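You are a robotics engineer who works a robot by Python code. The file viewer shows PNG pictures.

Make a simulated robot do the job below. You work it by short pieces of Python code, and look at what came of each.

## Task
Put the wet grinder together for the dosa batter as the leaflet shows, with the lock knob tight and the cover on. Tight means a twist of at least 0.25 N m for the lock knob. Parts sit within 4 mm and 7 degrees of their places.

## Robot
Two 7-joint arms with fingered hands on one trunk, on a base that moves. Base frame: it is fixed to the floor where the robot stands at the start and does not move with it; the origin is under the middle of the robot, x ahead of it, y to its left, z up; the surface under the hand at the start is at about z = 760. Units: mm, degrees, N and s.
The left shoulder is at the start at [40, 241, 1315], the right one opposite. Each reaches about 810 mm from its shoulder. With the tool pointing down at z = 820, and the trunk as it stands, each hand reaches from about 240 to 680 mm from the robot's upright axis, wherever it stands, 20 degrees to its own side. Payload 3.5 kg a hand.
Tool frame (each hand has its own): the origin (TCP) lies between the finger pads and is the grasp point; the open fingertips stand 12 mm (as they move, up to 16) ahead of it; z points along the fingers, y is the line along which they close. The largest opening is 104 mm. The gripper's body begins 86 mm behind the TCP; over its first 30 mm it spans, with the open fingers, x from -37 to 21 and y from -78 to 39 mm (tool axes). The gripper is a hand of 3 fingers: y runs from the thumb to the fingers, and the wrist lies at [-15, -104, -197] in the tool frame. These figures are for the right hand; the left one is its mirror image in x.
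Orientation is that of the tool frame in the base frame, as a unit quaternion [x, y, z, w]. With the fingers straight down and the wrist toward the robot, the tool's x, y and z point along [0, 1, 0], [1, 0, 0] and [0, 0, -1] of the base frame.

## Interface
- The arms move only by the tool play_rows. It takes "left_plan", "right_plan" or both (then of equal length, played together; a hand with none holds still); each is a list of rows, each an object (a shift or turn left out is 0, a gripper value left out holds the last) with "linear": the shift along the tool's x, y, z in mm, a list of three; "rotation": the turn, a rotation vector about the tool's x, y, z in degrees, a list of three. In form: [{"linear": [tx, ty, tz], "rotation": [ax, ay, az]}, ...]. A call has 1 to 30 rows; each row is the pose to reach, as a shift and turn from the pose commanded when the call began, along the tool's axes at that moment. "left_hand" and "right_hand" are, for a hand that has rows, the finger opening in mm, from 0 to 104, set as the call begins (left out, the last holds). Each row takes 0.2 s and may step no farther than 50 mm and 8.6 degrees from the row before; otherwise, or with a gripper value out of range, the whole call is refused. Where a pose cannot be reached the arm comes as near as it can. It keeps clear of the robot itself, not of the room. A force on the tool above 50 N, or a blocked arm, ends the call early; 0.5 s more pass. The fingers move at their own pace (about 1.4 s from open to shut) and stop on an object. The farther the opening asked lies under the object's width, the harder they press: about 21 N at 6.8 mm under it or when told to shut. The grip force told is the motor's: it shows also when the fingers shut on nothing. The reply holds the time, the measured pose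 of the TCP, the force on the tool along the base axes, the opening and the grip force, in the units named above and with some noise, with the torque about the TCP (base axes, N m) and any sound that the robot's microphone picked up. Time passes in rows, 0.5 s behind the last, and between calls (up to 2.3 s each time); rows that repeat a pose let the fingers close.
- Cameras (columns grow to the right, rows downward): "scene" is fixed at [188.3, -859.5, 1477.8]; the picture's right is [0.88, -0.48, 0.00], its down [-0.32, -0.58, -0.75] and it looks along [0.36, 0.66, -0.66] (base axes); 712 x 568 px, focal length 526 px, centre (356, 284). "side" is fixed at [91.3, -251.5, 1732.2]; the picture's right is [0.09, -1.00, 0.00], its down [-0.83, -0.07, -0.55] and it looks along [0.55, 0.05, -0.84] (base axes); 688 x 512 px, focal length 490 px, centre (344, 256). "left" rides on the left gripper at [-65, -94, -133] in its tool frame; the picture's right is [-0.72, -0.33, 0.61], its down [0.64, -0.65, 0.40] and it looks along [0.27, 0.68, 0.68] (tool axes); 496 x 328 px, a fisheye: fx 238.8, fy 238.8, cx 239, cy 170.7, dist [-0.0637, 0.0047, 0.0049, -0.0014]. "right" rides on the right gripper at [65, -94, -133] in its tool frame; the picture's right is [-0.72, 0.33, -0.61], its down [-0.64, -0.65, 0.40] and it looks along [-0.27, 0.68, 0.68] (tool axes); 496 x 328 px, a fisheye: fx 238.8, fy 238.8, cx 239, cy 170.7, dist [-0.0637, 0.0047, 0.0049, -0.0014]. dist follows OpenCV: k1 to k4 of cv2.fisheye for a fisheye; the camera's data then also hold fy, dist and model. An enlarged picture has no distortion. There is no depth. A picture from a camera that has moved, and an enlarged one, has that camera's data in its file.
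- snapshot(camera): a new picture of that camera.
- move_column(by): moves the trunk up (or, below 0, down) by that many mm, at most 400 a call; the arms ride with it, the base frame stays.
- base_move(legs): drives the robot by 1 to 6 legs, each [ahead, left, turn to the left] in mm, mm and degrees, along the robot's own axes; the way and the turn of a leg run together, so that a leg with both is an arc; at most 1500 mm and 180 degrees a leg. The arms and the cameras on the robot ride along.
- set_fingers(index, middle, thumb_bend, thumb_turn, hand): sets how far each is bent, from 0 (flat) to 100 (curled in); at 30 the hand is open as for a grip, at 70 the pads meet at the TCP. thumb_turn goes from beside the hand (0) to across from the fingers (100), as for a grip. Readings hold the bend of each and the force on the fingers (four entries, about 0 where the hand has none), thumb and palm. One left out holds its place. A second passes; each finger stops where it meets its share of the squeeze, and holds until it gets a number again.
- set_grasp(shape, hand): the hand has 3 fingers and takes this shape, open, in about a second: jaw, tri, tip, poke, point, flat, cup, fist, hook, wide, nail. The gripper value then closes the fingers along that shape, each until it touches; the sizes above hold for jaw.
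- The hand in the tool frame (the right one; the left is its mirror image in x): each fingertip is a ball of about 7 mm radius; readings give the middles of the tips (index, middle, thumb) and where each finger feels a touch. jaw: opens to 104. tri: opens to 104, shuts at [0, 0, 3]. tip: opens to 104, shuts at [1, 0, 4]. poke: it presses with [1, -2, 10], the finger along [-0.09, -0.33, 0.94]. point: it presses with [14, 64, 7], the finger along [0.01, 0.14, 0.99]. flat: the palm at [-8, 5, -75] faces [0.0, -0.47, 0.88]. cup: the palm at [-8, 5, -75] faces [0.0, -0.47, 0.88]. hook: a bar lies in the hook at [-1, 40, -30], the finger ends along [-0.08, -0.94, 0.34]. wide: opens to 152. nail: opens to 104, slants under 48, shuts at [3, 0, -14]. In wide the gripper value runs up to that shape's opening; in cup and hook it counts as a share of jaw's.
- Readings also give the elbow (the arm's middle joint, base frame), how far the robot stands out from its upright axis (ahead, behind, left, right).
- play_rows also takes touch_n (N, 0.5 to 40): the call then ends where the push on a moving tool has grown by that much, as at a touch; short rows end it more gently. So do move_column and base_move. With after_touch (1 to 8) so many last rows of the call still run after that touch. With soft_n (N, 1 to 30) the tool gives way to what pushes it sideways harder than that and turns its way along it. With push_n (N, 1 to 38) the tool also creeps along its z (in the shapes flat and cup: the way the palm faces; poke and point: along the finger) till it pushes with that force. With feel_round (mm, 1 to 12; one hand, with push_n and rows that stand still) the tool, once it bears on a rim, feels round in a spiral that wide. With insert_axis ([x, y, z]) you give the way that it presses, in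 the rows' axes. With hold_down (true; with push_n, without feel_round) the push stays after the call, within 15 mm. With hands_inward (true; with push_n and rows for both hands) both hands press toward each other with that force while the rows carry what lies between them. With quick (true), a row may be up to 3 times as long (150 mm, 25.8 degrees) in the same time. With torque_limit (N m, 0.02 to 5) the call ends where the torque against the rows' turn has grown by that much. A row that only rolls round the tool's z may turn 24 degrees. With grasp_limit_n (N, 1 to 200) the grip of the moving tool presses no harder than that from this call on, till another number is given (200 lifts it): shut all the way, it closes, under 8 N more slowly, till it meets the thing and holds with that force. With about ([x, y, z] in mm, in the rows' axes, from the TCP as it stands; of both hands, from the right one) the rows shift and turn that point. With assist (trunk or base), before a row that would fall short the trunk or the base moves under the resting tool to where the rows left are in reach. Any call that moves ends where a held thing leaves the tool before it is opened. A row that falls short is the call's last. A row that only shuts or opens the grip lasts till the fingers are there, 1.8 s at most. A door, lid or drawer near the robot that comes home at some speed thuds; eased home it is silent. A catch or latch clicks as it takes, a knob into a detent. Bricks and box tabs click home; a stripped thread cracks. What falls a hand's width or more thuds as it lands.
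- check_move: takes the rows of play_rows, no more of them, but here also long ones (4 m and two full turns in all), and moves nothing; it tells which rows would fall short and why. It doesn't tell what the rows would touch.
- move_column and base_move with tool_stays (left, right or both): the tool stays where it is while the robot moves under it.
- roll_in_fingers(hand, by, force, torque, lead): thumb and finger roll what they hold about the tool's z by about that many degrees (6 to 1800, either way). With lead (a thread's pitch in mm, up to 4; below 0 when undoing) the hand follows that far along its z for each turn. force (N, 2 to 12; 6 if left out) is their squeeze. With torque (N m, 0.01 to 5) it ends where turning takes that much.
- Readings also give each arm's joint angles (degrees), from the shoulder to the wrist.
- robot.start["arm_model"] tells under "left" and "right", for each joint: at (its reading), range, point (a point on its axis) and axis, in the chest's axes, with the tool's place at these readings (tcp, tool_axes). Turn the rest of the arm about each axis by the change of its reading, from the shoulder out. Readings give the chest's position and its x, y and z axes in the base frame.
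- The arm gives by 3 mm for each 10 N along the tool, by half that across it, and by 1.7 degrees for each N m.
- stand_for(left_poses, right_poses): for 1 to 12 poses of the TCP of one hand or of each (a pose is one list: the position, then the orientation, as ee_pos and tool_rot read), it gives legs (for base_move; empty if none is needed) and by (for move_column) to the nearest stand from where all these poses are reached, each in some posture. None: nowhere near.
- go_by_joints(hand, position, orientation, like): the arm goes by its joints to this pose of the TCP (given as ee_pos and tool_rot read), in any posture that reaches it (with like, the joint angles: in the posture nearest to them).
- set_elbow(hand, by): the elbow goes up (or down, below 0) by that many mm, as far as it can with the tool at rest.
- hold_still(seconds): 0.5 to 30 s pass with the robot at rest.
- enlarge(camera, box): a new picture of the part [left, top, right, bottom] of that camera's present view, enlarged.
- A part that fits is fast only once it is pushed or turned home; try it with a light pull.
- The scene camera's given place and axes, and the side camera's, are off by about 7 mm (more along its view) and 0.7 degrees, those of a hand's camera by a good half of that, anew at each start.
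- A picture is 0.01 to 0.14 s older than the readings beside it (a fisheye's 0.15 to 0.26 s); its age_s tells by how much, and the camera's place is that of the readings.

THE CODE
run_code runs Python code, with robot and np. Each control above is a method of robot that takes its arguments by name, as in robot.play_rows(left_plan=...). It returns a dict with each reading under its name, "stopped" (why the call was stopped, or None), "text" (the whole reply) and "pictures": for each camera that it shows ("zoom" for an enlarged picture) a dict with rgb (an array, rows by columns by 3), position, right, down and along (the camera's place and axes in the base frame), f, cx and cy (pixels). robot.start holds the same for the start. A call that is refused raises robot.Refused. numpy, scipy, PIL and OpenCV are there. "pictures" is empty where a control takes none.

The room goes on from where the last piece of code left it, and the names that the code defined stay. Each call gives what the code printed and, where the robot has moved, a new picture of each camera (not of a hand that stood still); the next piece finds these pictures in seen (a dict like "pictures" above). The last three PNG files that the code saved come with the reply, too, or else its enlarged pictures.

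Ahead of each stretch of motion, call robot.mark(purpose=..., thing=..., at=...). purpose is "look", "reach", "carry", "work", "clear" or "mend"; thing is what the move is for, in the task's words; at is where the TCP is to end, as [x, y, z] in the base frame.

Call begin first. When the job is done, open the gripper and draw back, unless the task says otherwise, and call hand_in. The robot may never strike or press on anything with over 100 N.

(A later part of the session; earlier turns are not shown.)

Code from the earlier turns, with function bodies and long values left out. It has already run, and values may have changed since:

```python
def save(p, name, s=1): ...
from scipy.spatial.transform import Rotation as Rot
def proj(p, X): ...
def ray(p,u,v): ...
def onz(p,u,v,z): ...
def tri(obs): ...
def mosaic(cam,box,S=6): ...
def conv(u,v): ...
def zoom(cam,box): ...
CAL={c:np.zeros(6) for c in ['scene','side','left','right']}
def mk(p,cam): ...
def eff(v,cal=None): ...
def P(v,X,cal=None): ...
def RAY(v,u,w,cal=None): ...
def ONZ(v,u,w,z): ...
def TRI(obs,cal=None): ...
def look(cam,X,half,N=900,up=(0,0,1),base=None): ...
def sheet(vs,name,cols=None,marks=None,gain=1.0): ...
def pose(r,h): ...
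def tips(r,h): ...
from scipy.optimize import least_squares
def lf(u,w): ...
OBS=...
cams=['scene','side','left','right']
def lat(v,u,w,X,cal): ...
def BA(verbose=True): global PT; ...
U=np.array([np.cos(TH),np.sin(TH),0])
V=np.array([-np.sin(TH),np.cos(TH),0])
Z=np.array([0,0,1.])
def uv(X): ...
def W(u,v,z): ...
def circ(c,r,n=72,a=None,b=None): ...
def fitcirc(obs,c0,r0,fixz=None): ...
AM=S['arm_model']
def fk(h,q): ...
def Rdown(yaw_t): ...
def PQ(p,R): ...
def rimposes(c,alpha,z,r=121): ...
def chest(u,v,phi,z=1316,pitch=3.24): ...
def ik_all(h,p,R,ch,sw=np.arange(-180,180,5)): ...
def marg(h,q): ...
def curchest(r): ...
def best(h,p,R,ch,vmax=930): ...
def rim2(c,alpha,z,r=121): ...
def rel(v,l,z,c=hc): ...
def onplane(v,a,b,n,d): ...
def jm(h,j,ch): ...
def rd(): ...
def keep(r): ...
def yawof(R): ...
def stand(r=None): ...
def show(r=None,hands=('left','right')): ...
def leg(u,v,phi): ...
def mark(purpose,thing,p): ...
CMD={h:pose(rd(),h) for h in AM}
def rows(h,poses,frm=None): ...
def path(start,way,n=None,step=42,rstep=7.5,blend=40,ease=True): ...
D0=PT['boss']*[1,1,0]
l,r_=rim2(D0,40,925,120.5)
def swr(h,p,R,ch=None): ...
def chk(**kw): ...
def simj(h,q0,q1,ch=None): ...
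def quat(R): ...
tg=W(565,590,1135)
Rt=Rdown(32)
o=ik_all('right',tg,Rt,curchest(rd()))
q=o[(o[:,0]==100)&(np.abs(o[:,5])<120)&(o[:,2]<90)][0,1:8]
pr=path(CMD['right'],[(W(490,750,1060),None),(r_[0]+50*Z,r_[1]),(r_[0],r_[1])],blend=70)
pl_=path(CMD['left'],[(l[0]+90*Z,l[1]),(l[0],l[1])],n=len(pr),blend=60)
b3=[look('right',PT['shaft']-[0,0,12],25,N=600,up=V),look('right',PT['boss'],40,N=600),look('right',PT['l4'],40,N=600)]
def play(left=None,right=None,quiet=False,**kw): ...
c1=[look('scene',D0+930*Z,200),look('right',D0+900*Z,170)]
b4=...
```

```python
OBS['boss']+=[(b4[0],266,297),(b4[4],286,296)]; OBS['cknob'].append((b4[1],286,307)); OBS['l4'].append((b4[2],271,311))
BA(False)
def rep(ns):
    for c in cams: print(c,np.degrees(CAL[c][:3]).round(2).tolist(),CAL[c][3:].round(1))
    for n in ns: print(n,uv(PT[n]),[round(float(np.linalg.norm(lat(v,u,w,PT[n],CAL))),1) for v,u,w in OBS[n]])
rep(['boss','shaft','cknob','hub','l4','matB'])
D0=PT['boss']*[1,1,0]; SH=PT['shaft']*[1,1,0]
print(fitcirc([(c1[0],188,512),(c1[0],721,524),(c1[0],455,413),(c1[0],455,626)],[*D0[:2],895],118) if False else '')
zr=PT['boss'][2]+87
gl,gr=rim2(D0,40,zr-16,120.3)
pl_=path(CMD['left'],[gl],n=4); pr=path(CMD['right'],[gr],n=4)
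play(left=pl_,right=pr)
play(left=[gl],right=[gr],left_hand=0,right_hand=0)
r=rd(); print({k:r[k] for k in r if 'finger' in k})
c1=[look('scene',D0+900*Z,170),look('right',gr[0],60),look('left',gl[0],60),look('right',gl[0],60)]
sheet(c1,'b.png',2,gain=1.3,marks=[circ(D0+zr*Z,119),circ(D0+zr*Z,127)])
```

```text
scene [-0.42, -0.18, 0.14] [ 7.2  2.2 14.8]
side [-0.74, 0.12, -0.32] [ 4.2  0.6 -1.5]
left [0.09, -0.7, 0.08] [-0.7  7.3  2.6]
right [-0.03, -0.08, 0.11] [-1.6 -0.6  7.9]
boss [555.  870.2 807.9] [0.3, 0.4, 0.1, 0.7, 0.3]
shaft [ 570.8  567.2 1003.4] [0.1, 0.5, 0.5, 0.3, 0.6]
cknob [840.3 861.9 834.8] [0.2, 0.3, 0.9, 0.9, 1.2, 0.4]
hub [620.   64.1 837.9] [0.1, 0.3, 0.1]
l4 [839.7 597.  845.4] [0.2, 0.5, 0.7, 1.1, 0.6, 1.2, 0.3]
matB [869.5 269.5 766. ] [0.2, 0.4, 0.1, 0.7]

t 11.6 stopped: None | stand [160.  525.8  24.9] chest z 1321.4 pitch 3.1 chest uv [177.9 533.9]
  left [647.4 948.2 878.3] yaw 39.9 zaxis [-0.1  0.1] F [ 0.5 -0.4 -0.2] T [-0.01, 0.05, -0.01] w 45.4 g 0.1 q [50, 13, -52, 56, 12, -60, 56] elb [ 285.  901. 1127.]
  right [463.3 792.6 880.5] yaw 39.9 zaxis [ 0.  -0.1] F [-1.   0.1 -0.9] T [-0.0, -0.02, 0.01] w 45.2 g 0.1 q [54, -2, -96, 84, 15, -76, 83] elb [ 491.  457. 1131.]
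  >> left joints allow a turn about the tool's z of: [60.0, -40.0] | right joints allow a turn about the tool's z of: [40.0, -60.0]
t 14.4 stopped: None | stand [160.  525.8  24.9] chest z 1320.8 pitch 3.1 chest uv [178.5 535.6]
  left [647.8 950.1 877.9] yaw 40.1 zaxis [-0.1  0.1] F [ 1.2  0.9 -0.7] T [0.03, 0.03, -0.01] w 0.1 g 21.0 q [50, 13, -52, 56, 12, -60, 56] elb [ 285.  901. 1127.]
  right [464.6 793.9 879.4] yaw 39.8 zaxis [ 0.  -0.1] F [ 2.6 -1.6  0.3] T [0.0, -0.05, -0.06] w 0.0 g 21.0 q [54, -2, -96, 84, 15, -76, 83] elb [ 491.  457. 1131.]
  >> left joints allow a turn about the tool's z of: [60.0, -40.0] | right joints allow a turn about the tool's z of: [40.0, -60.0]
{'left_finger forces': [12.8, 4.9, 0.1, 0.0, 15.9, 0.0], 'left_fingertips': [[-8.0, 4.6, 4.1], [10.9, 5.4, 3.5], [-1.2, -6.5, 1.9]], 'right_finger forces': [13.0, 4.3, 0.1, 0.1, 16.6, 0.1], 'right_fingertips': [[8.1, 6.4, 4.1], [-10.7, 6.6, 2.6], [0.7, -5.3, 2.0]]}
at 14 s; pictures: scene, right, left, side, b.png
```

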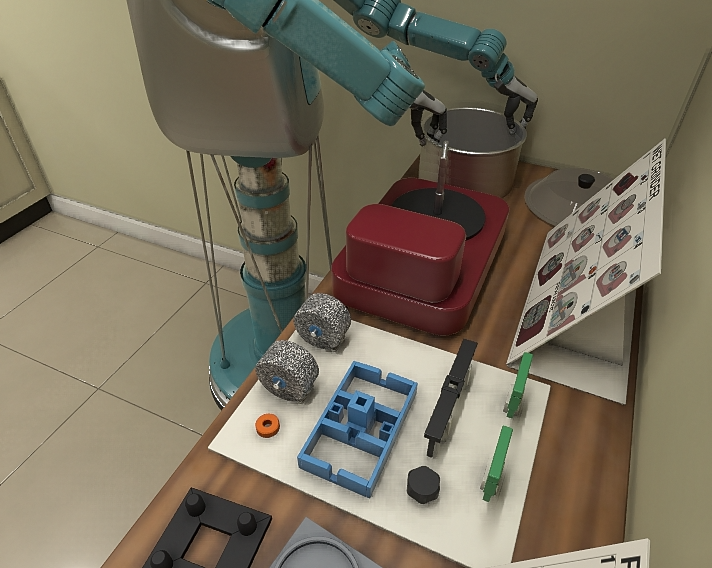

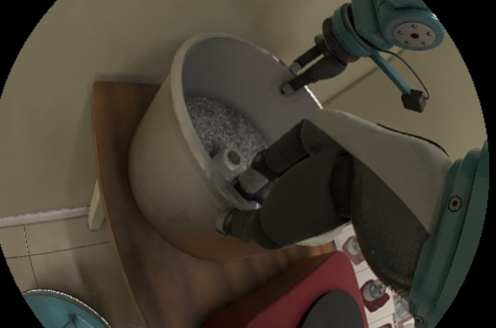

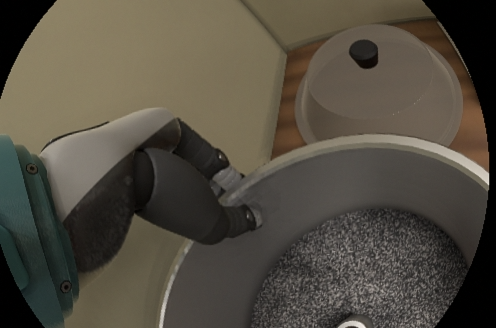

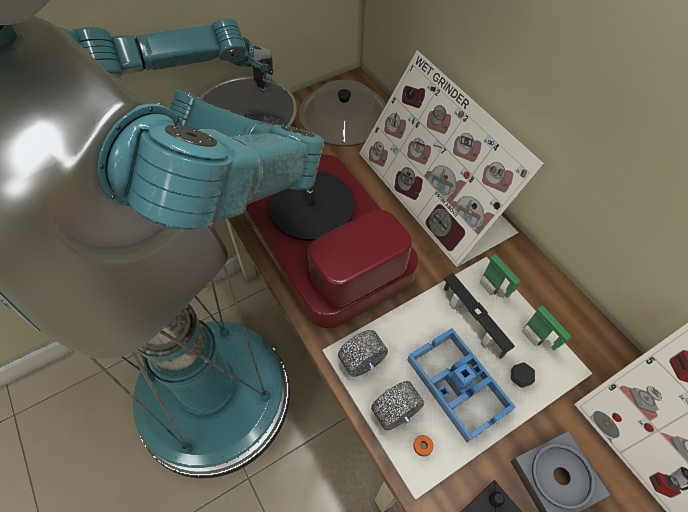

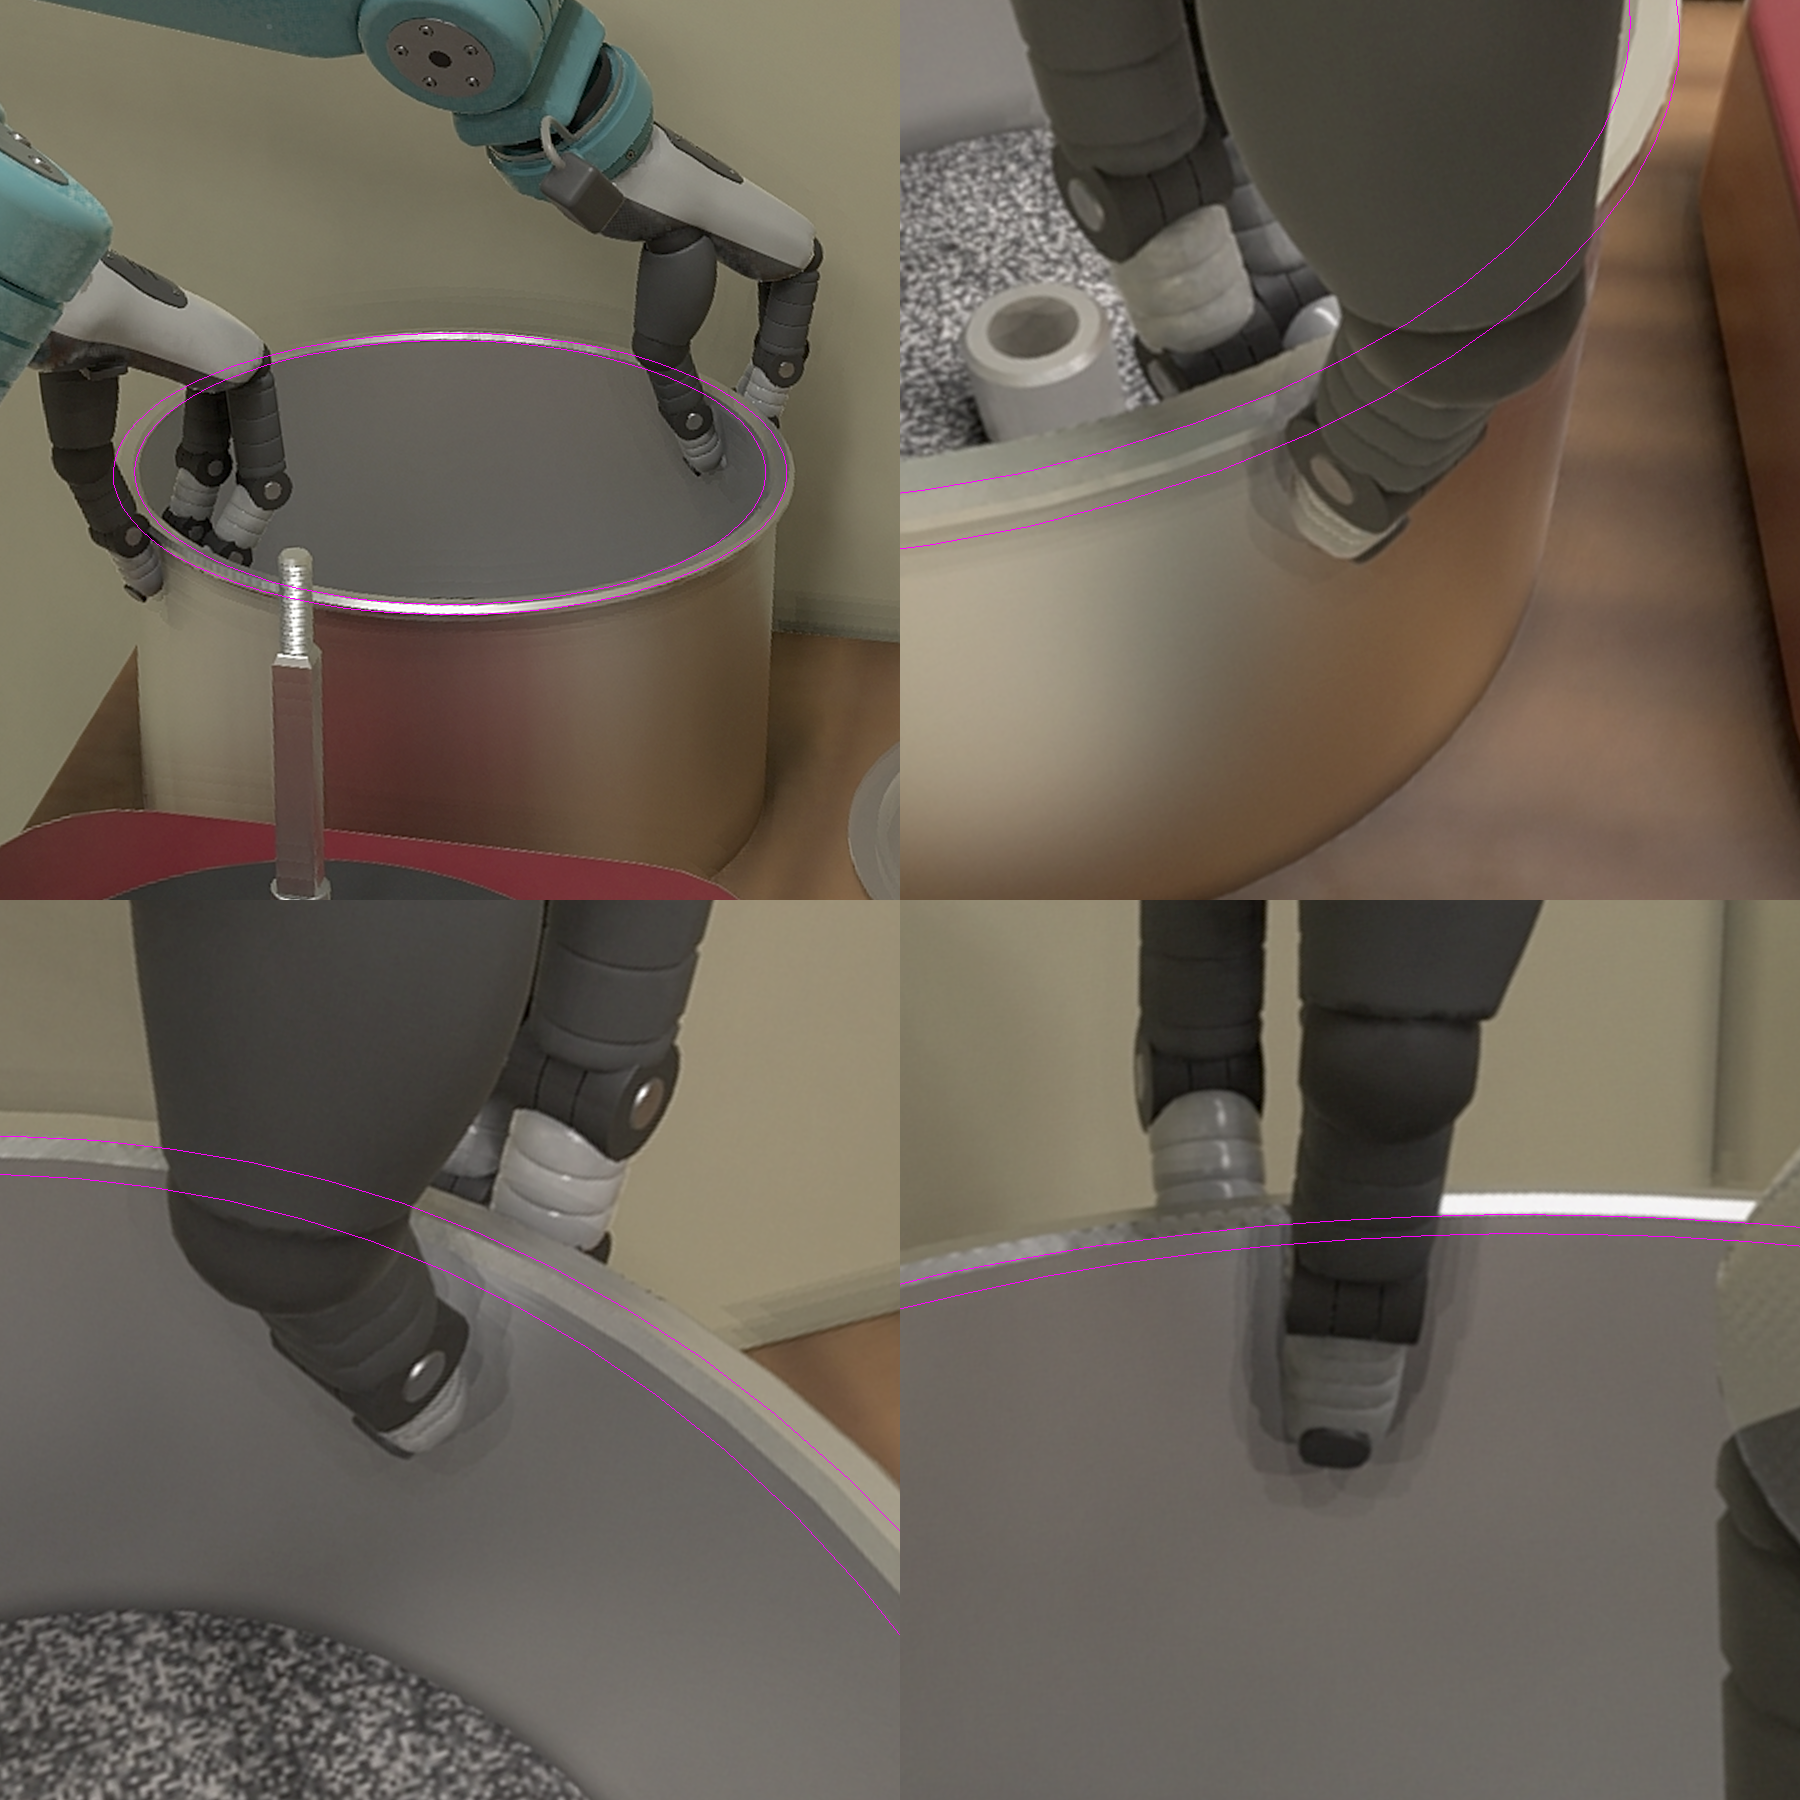

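```python
mark('carry','drum',rim2(SH,30,960)[1][0])
def up(h,dz,n): return path(CMD[h],[(CMD[h][0]+dz*Z,None)],n=n)
play(left=up('left',40,4),right=up('right',40,4))
r=rd(); print({k:r[k] for k in r if 'finger' in k})
def edgefit(views,c0,r0,free_r=False,span=4,tilt=True):
    pass
c1=[look('scene',D0+900*Z,170),look('side',D0+930*Z,170)]
sheet(c1,'b.png',2,gain=1.3,marks=[circ(D0+(zr+40)*Z,119),circ(D0+(zr+40)*Z,127)])
```

```text
t 16.4 stopped: None | stand [160.  525.8  24.9] chest z 1321.4 pitch 3.2 chest uv [179.4 536.5]
  left [646.1 948.8 918.6] yaw 40.1 zaxis [-0.1  0.1] F [ -0.3  -0.2 -14.2] T [0.09, -0.02, 0.02] w 0.1 g 21.3 q [50, 16, -50, 65, 14, -68, 54] elb [ 278.  914. 1129.]
  right [463.3 792.5 919.4] yaw 39.9 zaxis [0. 0.] F [  0.5   0.5 -12.9] T [0.12, -0.08, 0.01] w 0.0 g 21.3 q [55, -1, -91, 91, 16, -82, 79] elb [ 498.  458. 1132.]
  >> left joints allow a turn about the tool's z of: [70.0, -50.0] | right joints allow a turn about the tool's z of: [40.0, -130.0]
{'left_finger forces': [11.5, 4.3, 0.0, 0.0, 16.1, 0.0], 'left_fingertips': [[-5.1, 4.8, 3.3], [11.9, 4.7, 3.3], [-0.4, -6.4, 1.9]], 'right_finger forces': [12.6, 5.8, 0.0, 0.0, 18.9, 0.0], 'right_fingertips': [[4.1, 4.6, 3.8], [-9.7, 6.2, 3.2], [0.2, -6.1, 1.9]]}
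at 16 s; pictures: scene, right, left, side, b.png
```

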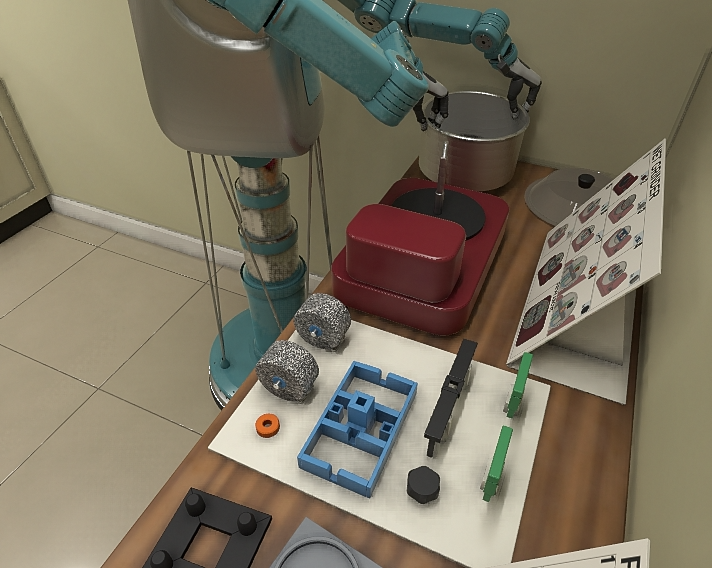

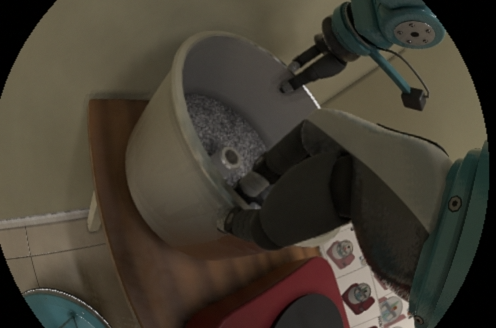

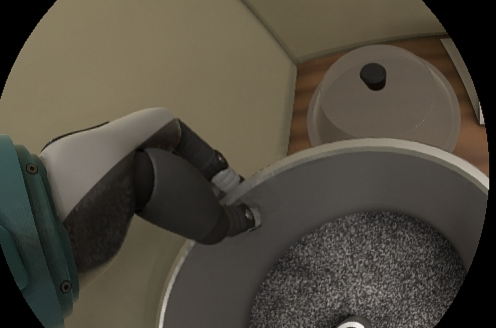

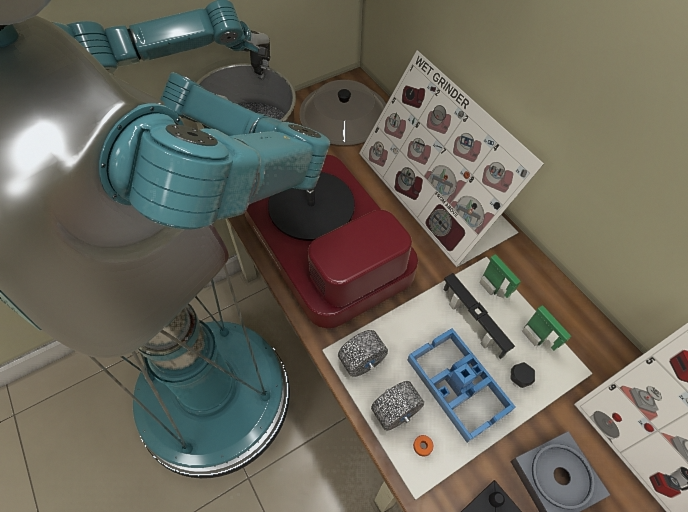

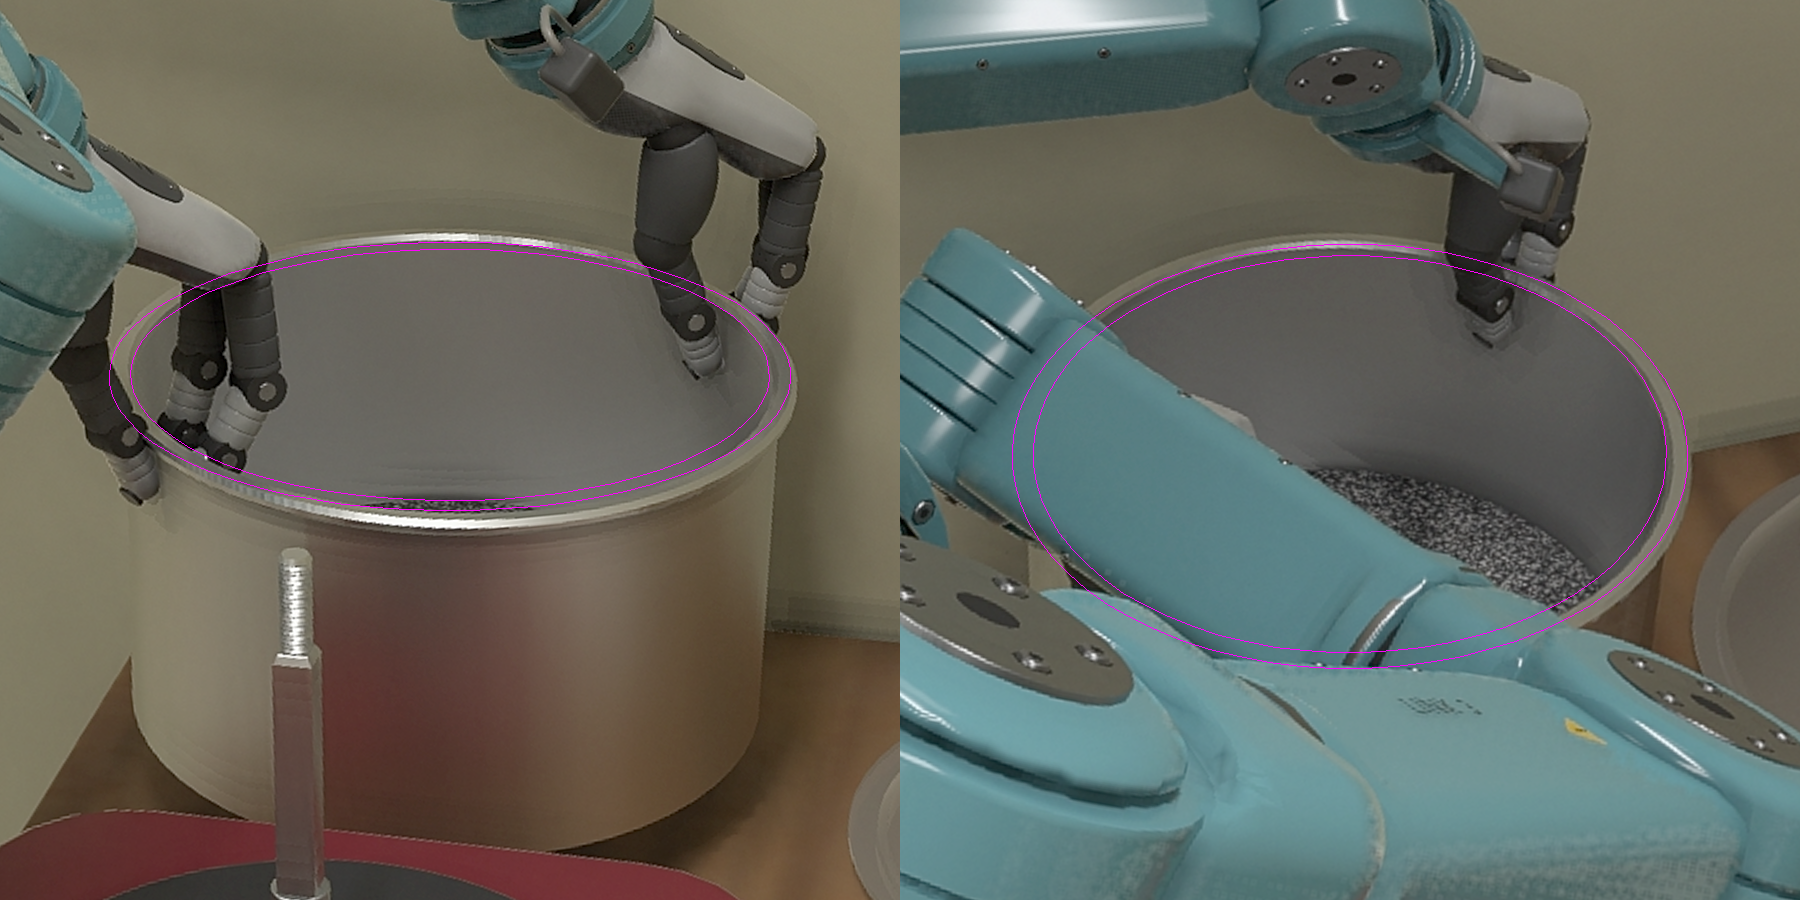

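```python
def tcp(h): return pose(rd(),h)[0]
g0=[look('right',tcp('right'),45,N=600),look('left',tcp('left'),45,N=600),look('right',tcp('left'),45,N=600)]
show(keep(robot.move_column(by=232)))
for h in AM: CMD[h]=pose(rd(),h)
g1=[look('right',tcp('right'),45,N=600),look('left',tcp('left'),45,N=600),look('right',tcp('left'),45,N=600)]
sheet(g0+g1,'a.png',3,gain=1.3)
```

```text
t 19.8 stopped: None | stand [160.  525.8  24.9] chest z 1551.4 pitch 0.2 chest uv [163.6 528.6]
  left [ 648.8  948.  1149.4] yaw 40.1 zaxis [-0.2 -0. ] F [ -1.   -0.3 -14. ] T [0.01, -0.03, -0.02] w 0.1 g 21.3 q [44, 5, -29, 56, 0, -65, 40] elb [ 279.  860. 1351.]
  right [ 463.8  792.9 1150.7] yaw 39.9 zaxis [0. 0.] F [  1.5   0.1 -12.1] T [0.09, -0.07, 0.01] w 0.0 g 20.9 q [28, -7, -63, 87, -6, -82, 50] elb [ 391.  437. 1296.]
at 20 s; pictures: scene, right, left, side, a.png
```

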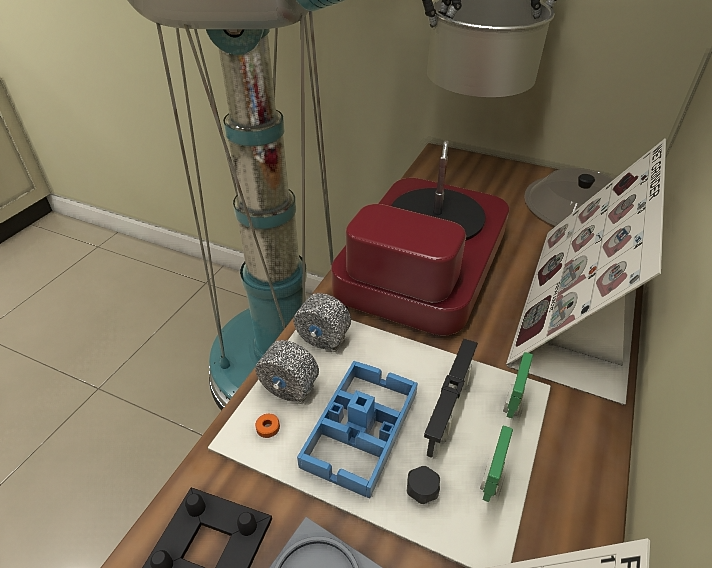

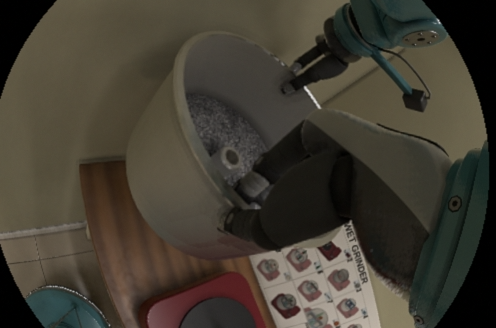

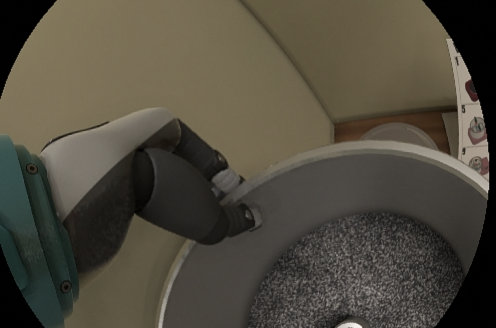

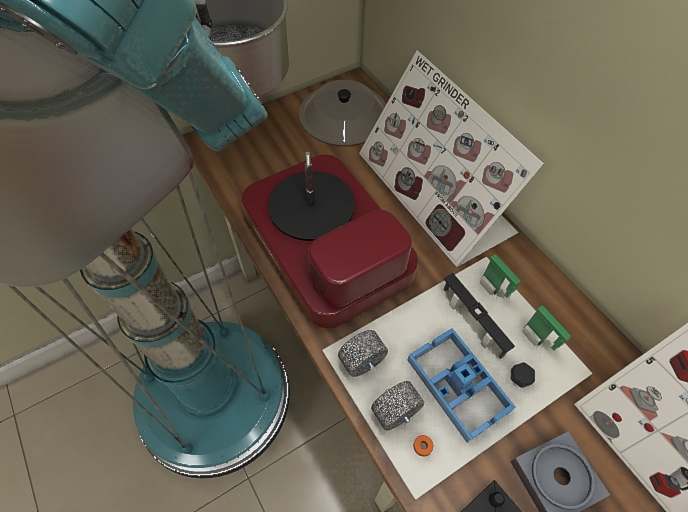

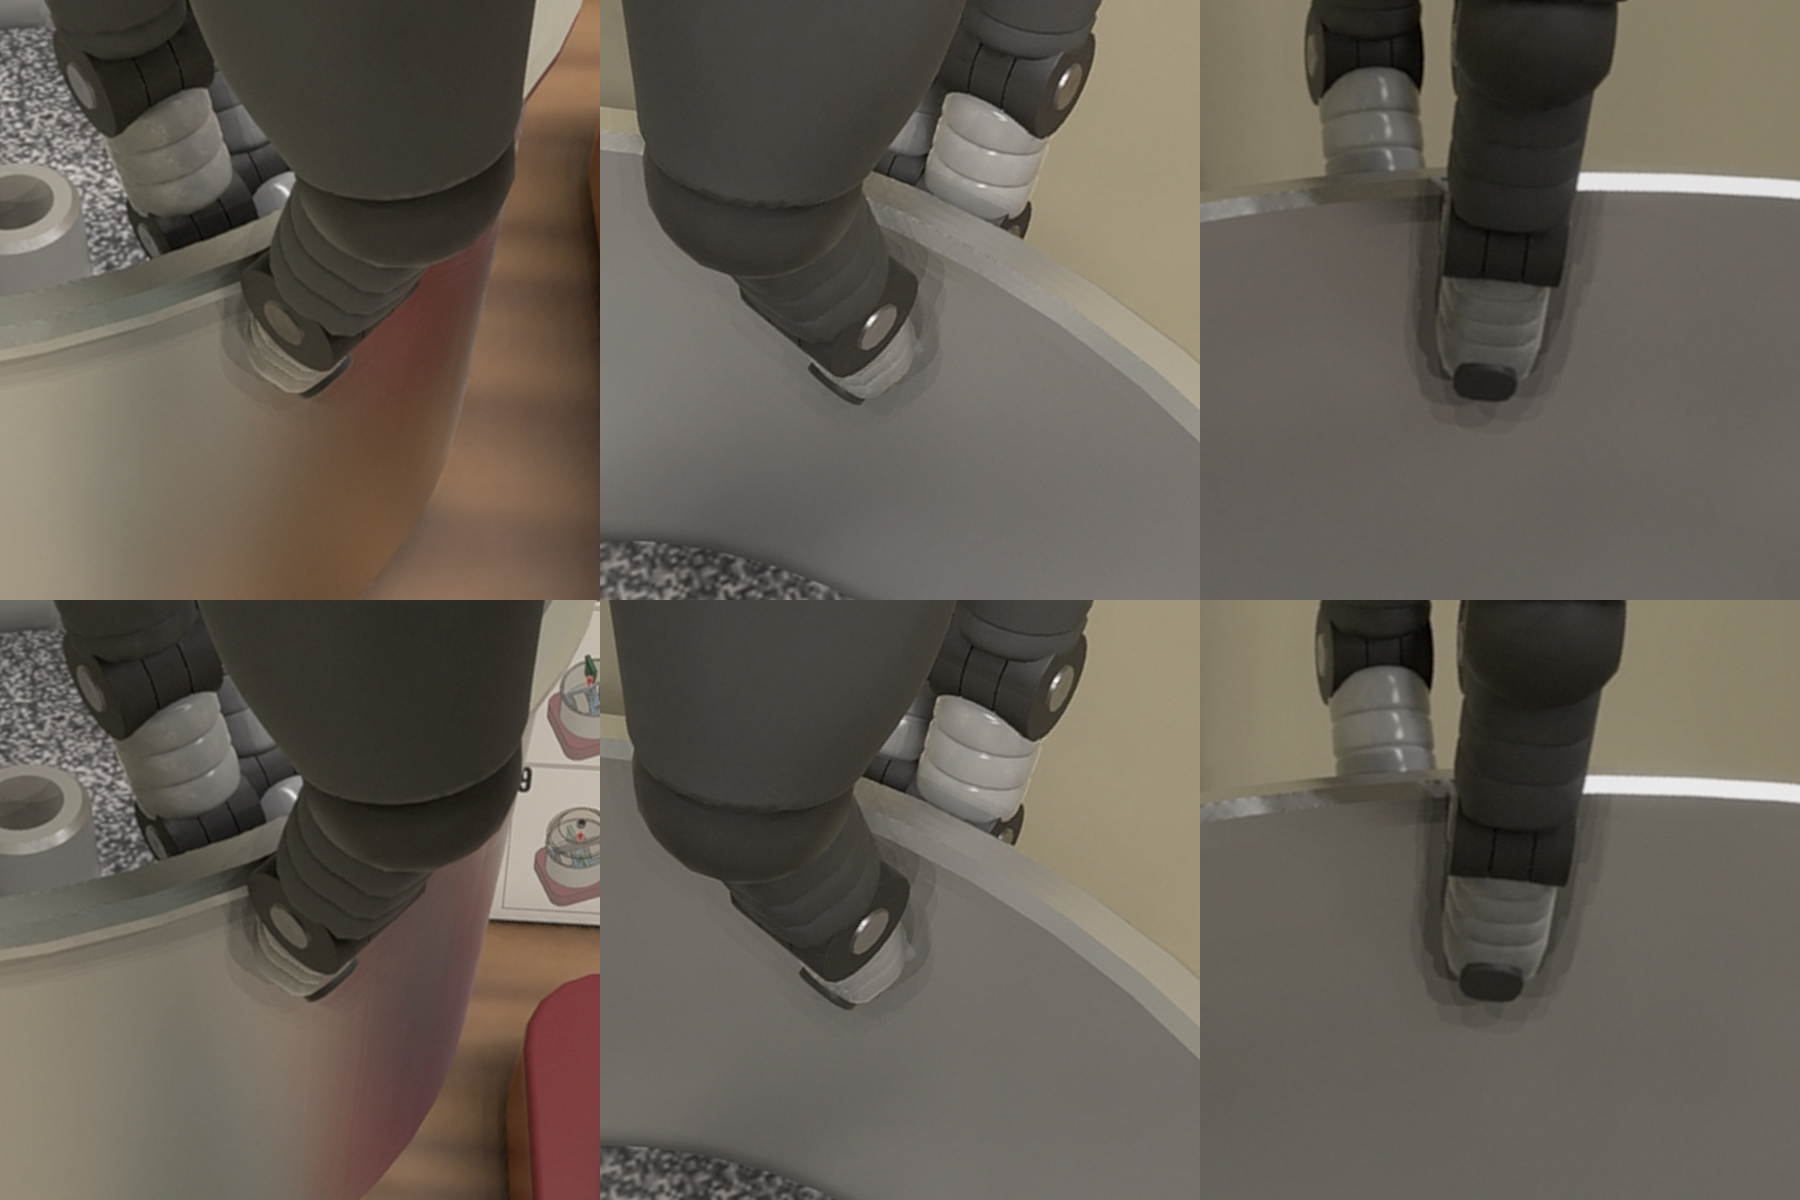

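```python
def rot2(a): a=np.radians(a); return np.array([[np.cos(a),-np.sin(a)],[np.sin(a),np.cos(a)]])
def uvx(X): X=np.asarray(X); return np.array([X@U,X@V,X[2]])
mid=(tcp('left')+tcp('right'))/2
vb=look('right',mid-70*Z,30,N=600); vl=look('left',mid-70*Z,30,N=600,up=U); vsc=look('scene',mid-60*Z,150,N=600)
sheet([vb,vl,vsc],'a.png',gain=1.3,marks=[circ(mid-118*Z,121),np.array([mid-70*Z])])
s=stand(); rel_=rot2(-s[2])@(uvx(mid)[:2]-s[:2]); phi2=0
tgt=uvx(SH)[:2]-rot2(phi2)@rel_; print(rel_,tgt,leg(*tgt,phi2))
```

```text
[504.6 145.7] [ 66.2 421.4] [-114.95356739052693, -82.37642014067953, -24.9]
at 20 s; pictures: a.png
```

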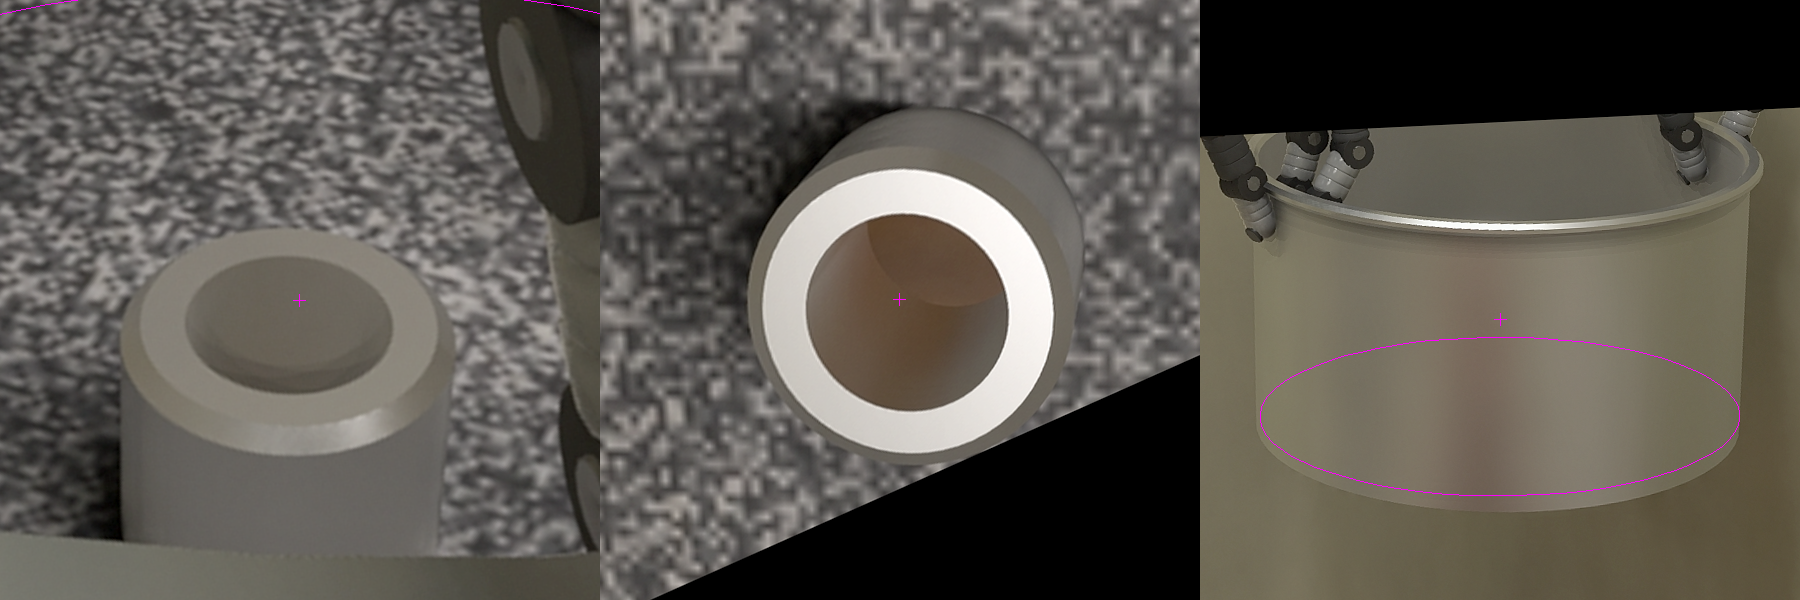

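```python
Xb,e=TRI([(vb,289,323),(vl,307,312)]); print(uv(Xb),e,uv(mid))
show(keep(robot.base_move(legs=[leg(*tgt,phi2)])))
CT={'right':(np.array([65,-94,-133.]),),'left':(np.array([-65,-94,-133.]),)}
CAMLOG={'left':[],'right':[]}
def camlog():
    for h in AM:
        v=mk(robot.snapshot(camera=h)['pictures'][h],h); p,R=pose(rd(),h); CAMLOG[h].append((R.T@(v['pos']-p),R.T@v['Rn']))
camlog(); print(CAMLOG)
for h in AM: CMD[h]=pose(rd(),h)
mid=(tcp('left')+tcp('right'))/2
vb=look('right',mid-70*Z,30,N=600); vl=look('left',mid-70*Z,30,N=600,up=U); vsc=look('scene',mid-60*Z,160,N=1000); vsd=look('side',mid-60*Z,160,N=1000)
sheet([vb,vl],'a.png',gain=1.3,marks=[np.array([mid-70*Z]),PT['shaft']])
sheet([vsc,vsd],'b.png',gain=1.3)
```

```text
[ 554.4  870.4 1078.3] [0.4 0.4] [ 556.3  870.5 1150.1]
t 22.1 stopped: None | stand [ 62.6 420.6   0.4] chest z 1552.5 pitch 0.3 chest uv [ 68.4 422.6]
  left [ 682.   604.4 1149.7] yaw 15.7 zaxis [-0.1  0. ] F [  0.2   0.4 -13.9] T [0.05, 0.06, 0.01] w 0.1 g 20.6 q [44, 5, -29, 56, 0, -65, 40] elb [ 309.  675. 1350.]
  right [ 450.   540.9 1149. ] yaw 15.7 zaxis [ 0.1 -0.1] F [  0.   -0.1 -11.9] T [0.05, -0.09, 0.02] w 0.0 g 20.8 q [28, -7, -63, 87, -6, -82, 50] elb [ 238.  248. 1295.]
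{'left': [(array([ -64.5,  -93.9, -131.9]), array([[-0.7,  0.6,  0.3],
       [-0.3, -0.7,  0.7],
       [ 0.6,  0.4,  0.7]]))], 'right': [(array([  63.4,  -95.7, -134.2]), array([[-0.7, -0.6, -0.3],
       [ 0.3, -0.7,  0.7],
       [-0.6,  0.4,  0.7]]))]}
at 22 s; pictures: scene, right, left, side, a.png, b.png
```

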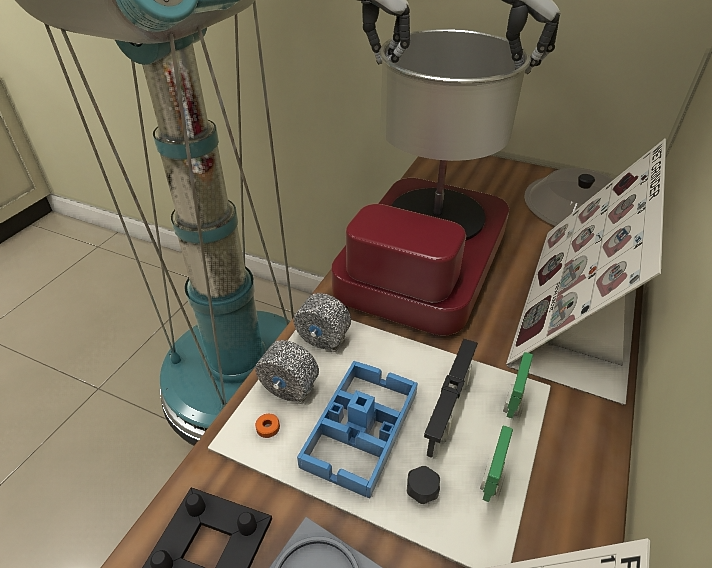

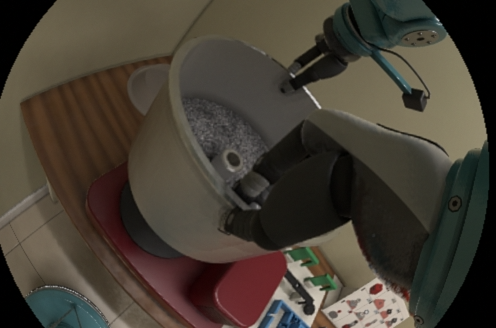

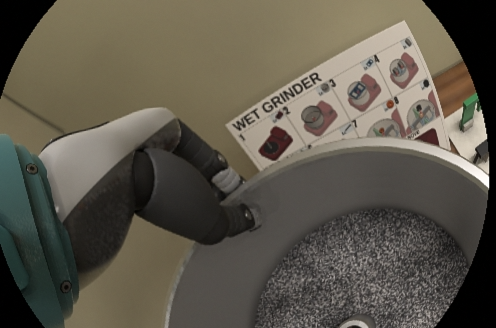

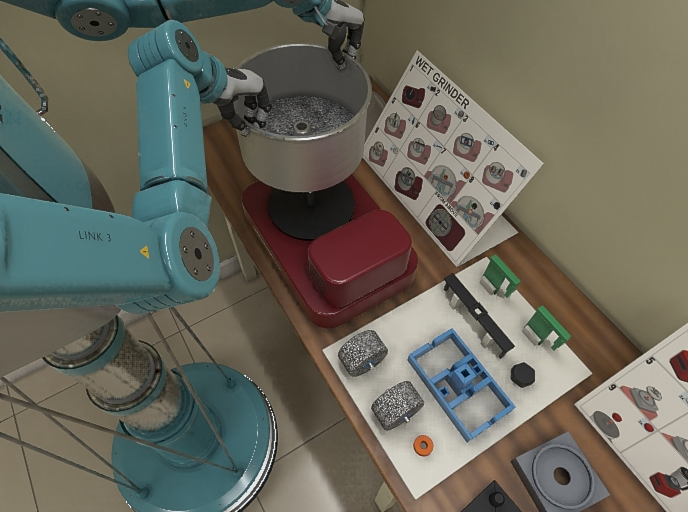

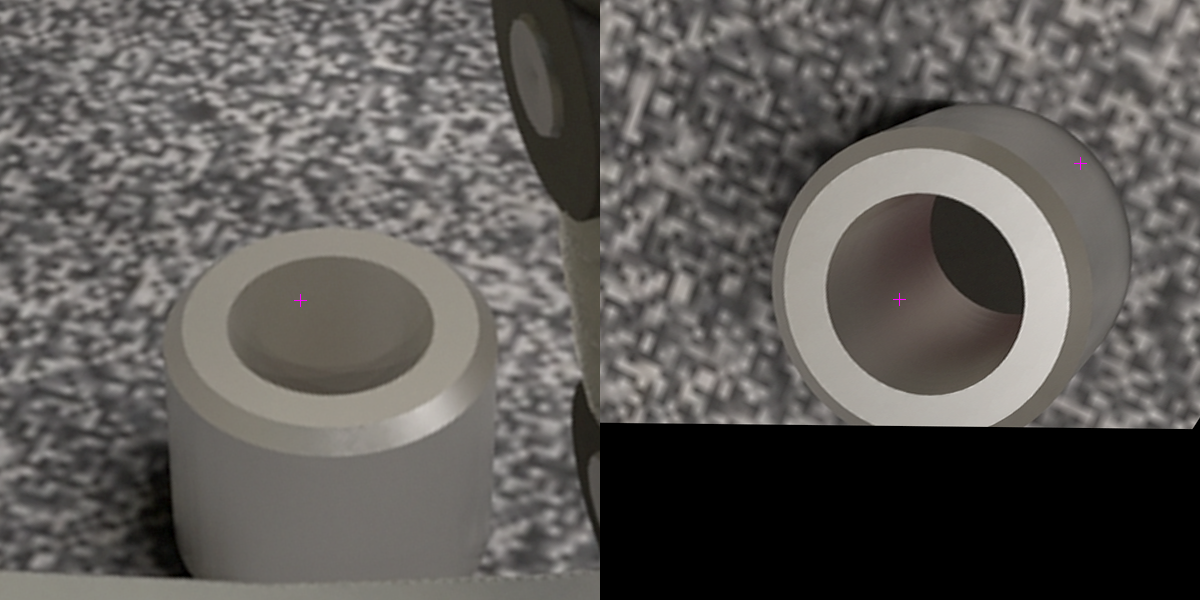

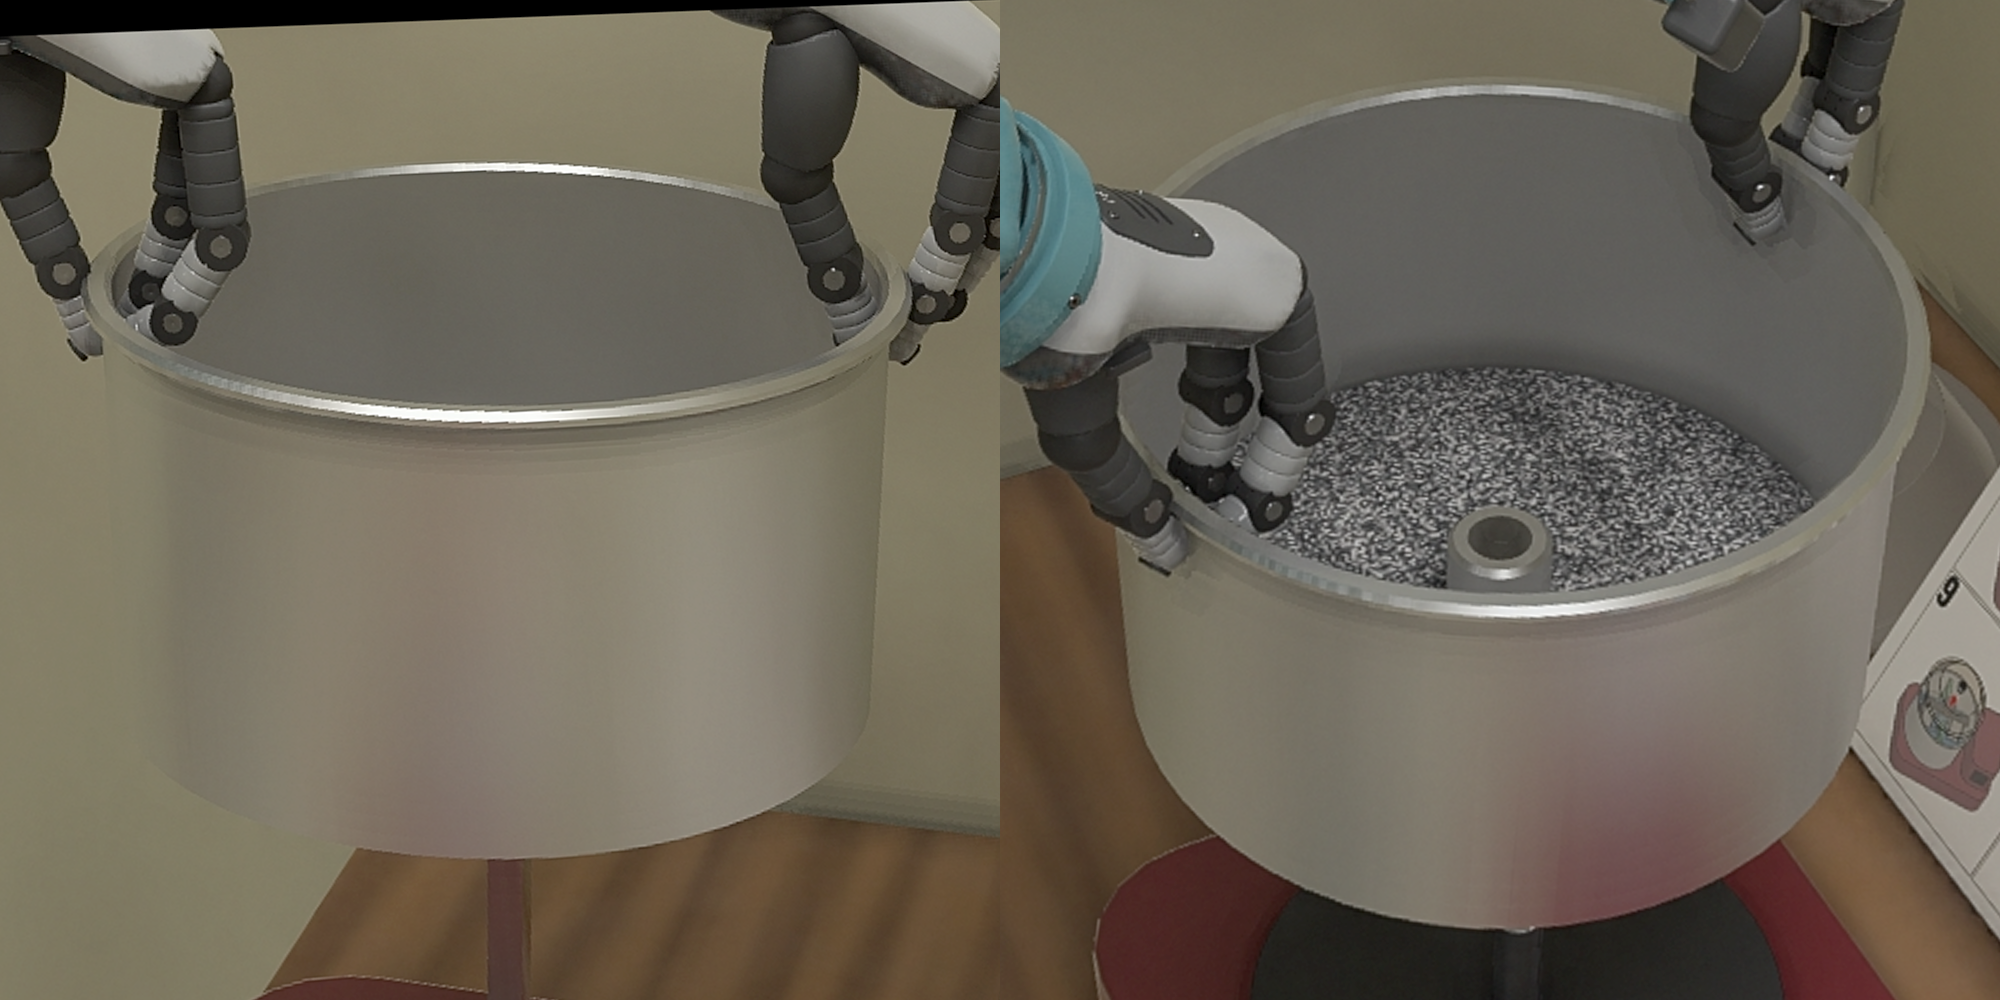

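```python
OBS['bossair']=[(vb,331,323),(vl,326,294),(vsd,500,537)]
BA(False); rep(['bossair','shaft'])
Xb=PT['bossair']; Xh=ONZ(vl,413,232,Xb[2]-48); print('hole bottom',uv(Xh),'tilt deg',np.degrees((uvx(Xb)-uvx(Xh))[:2]/48))
def fittilt(obs,c0,r):
    def res(x):
        n=Z+x[3]*U+x[4]*V; n/=np.linalg.norm(n)
        return [np.linalg.norm(onplane(v,a,b,n,n@x[:3])-x[:3])-r for v,a,b in obs]
    o=least_squares(res,list(c0)+[0,0]); return uv(o.x[:3]),np.degrees(o.x[3:]),o.fun
print(fittilt([(vsc,112,290),(vsc,500,172),(vsc,500,404),(vsc,300,385),(vsc,700,384),(vsc,887,300),(vsd,500,97),(vsd,500,593),(vsd,903,350),(vsd,300,127),(vsd,700,564)],Xb+87*Z,119))
```

```text
scene [-0.41, -0.19, 0.14] [ 7.3  2.3 14.8]
side [-0.75, 0.09, -0.31] [ 4.9  0.4 -1.6]
left [0.07, -0.74, 0.07] [-0.4  7.4  2. ]
right [-0.03, -0.08, 0.1] [-1.6 -0.5  7.9]
bossair [ 565.2  569.9 1076.2] [0.6, 0.6, 0.3]
shaft [ 570.7  567.  1003.4] [0.1, 0.6, 0.6, 0.4, 0.7]
hole bottom [ 564.7  571.  1028.2] tilt deg [ 0.6 -1.3]
(array([ 566.7,  567.8, 1166.5]), array([-0.3,  0.2]), array([-0. , -0.9,  0.8, -1.7, -0.9,  1.4, -0.6,  1.5, -0.3,  3.2,  2.2]))
at 22 s; pictures: none, as the robot has not moved
```

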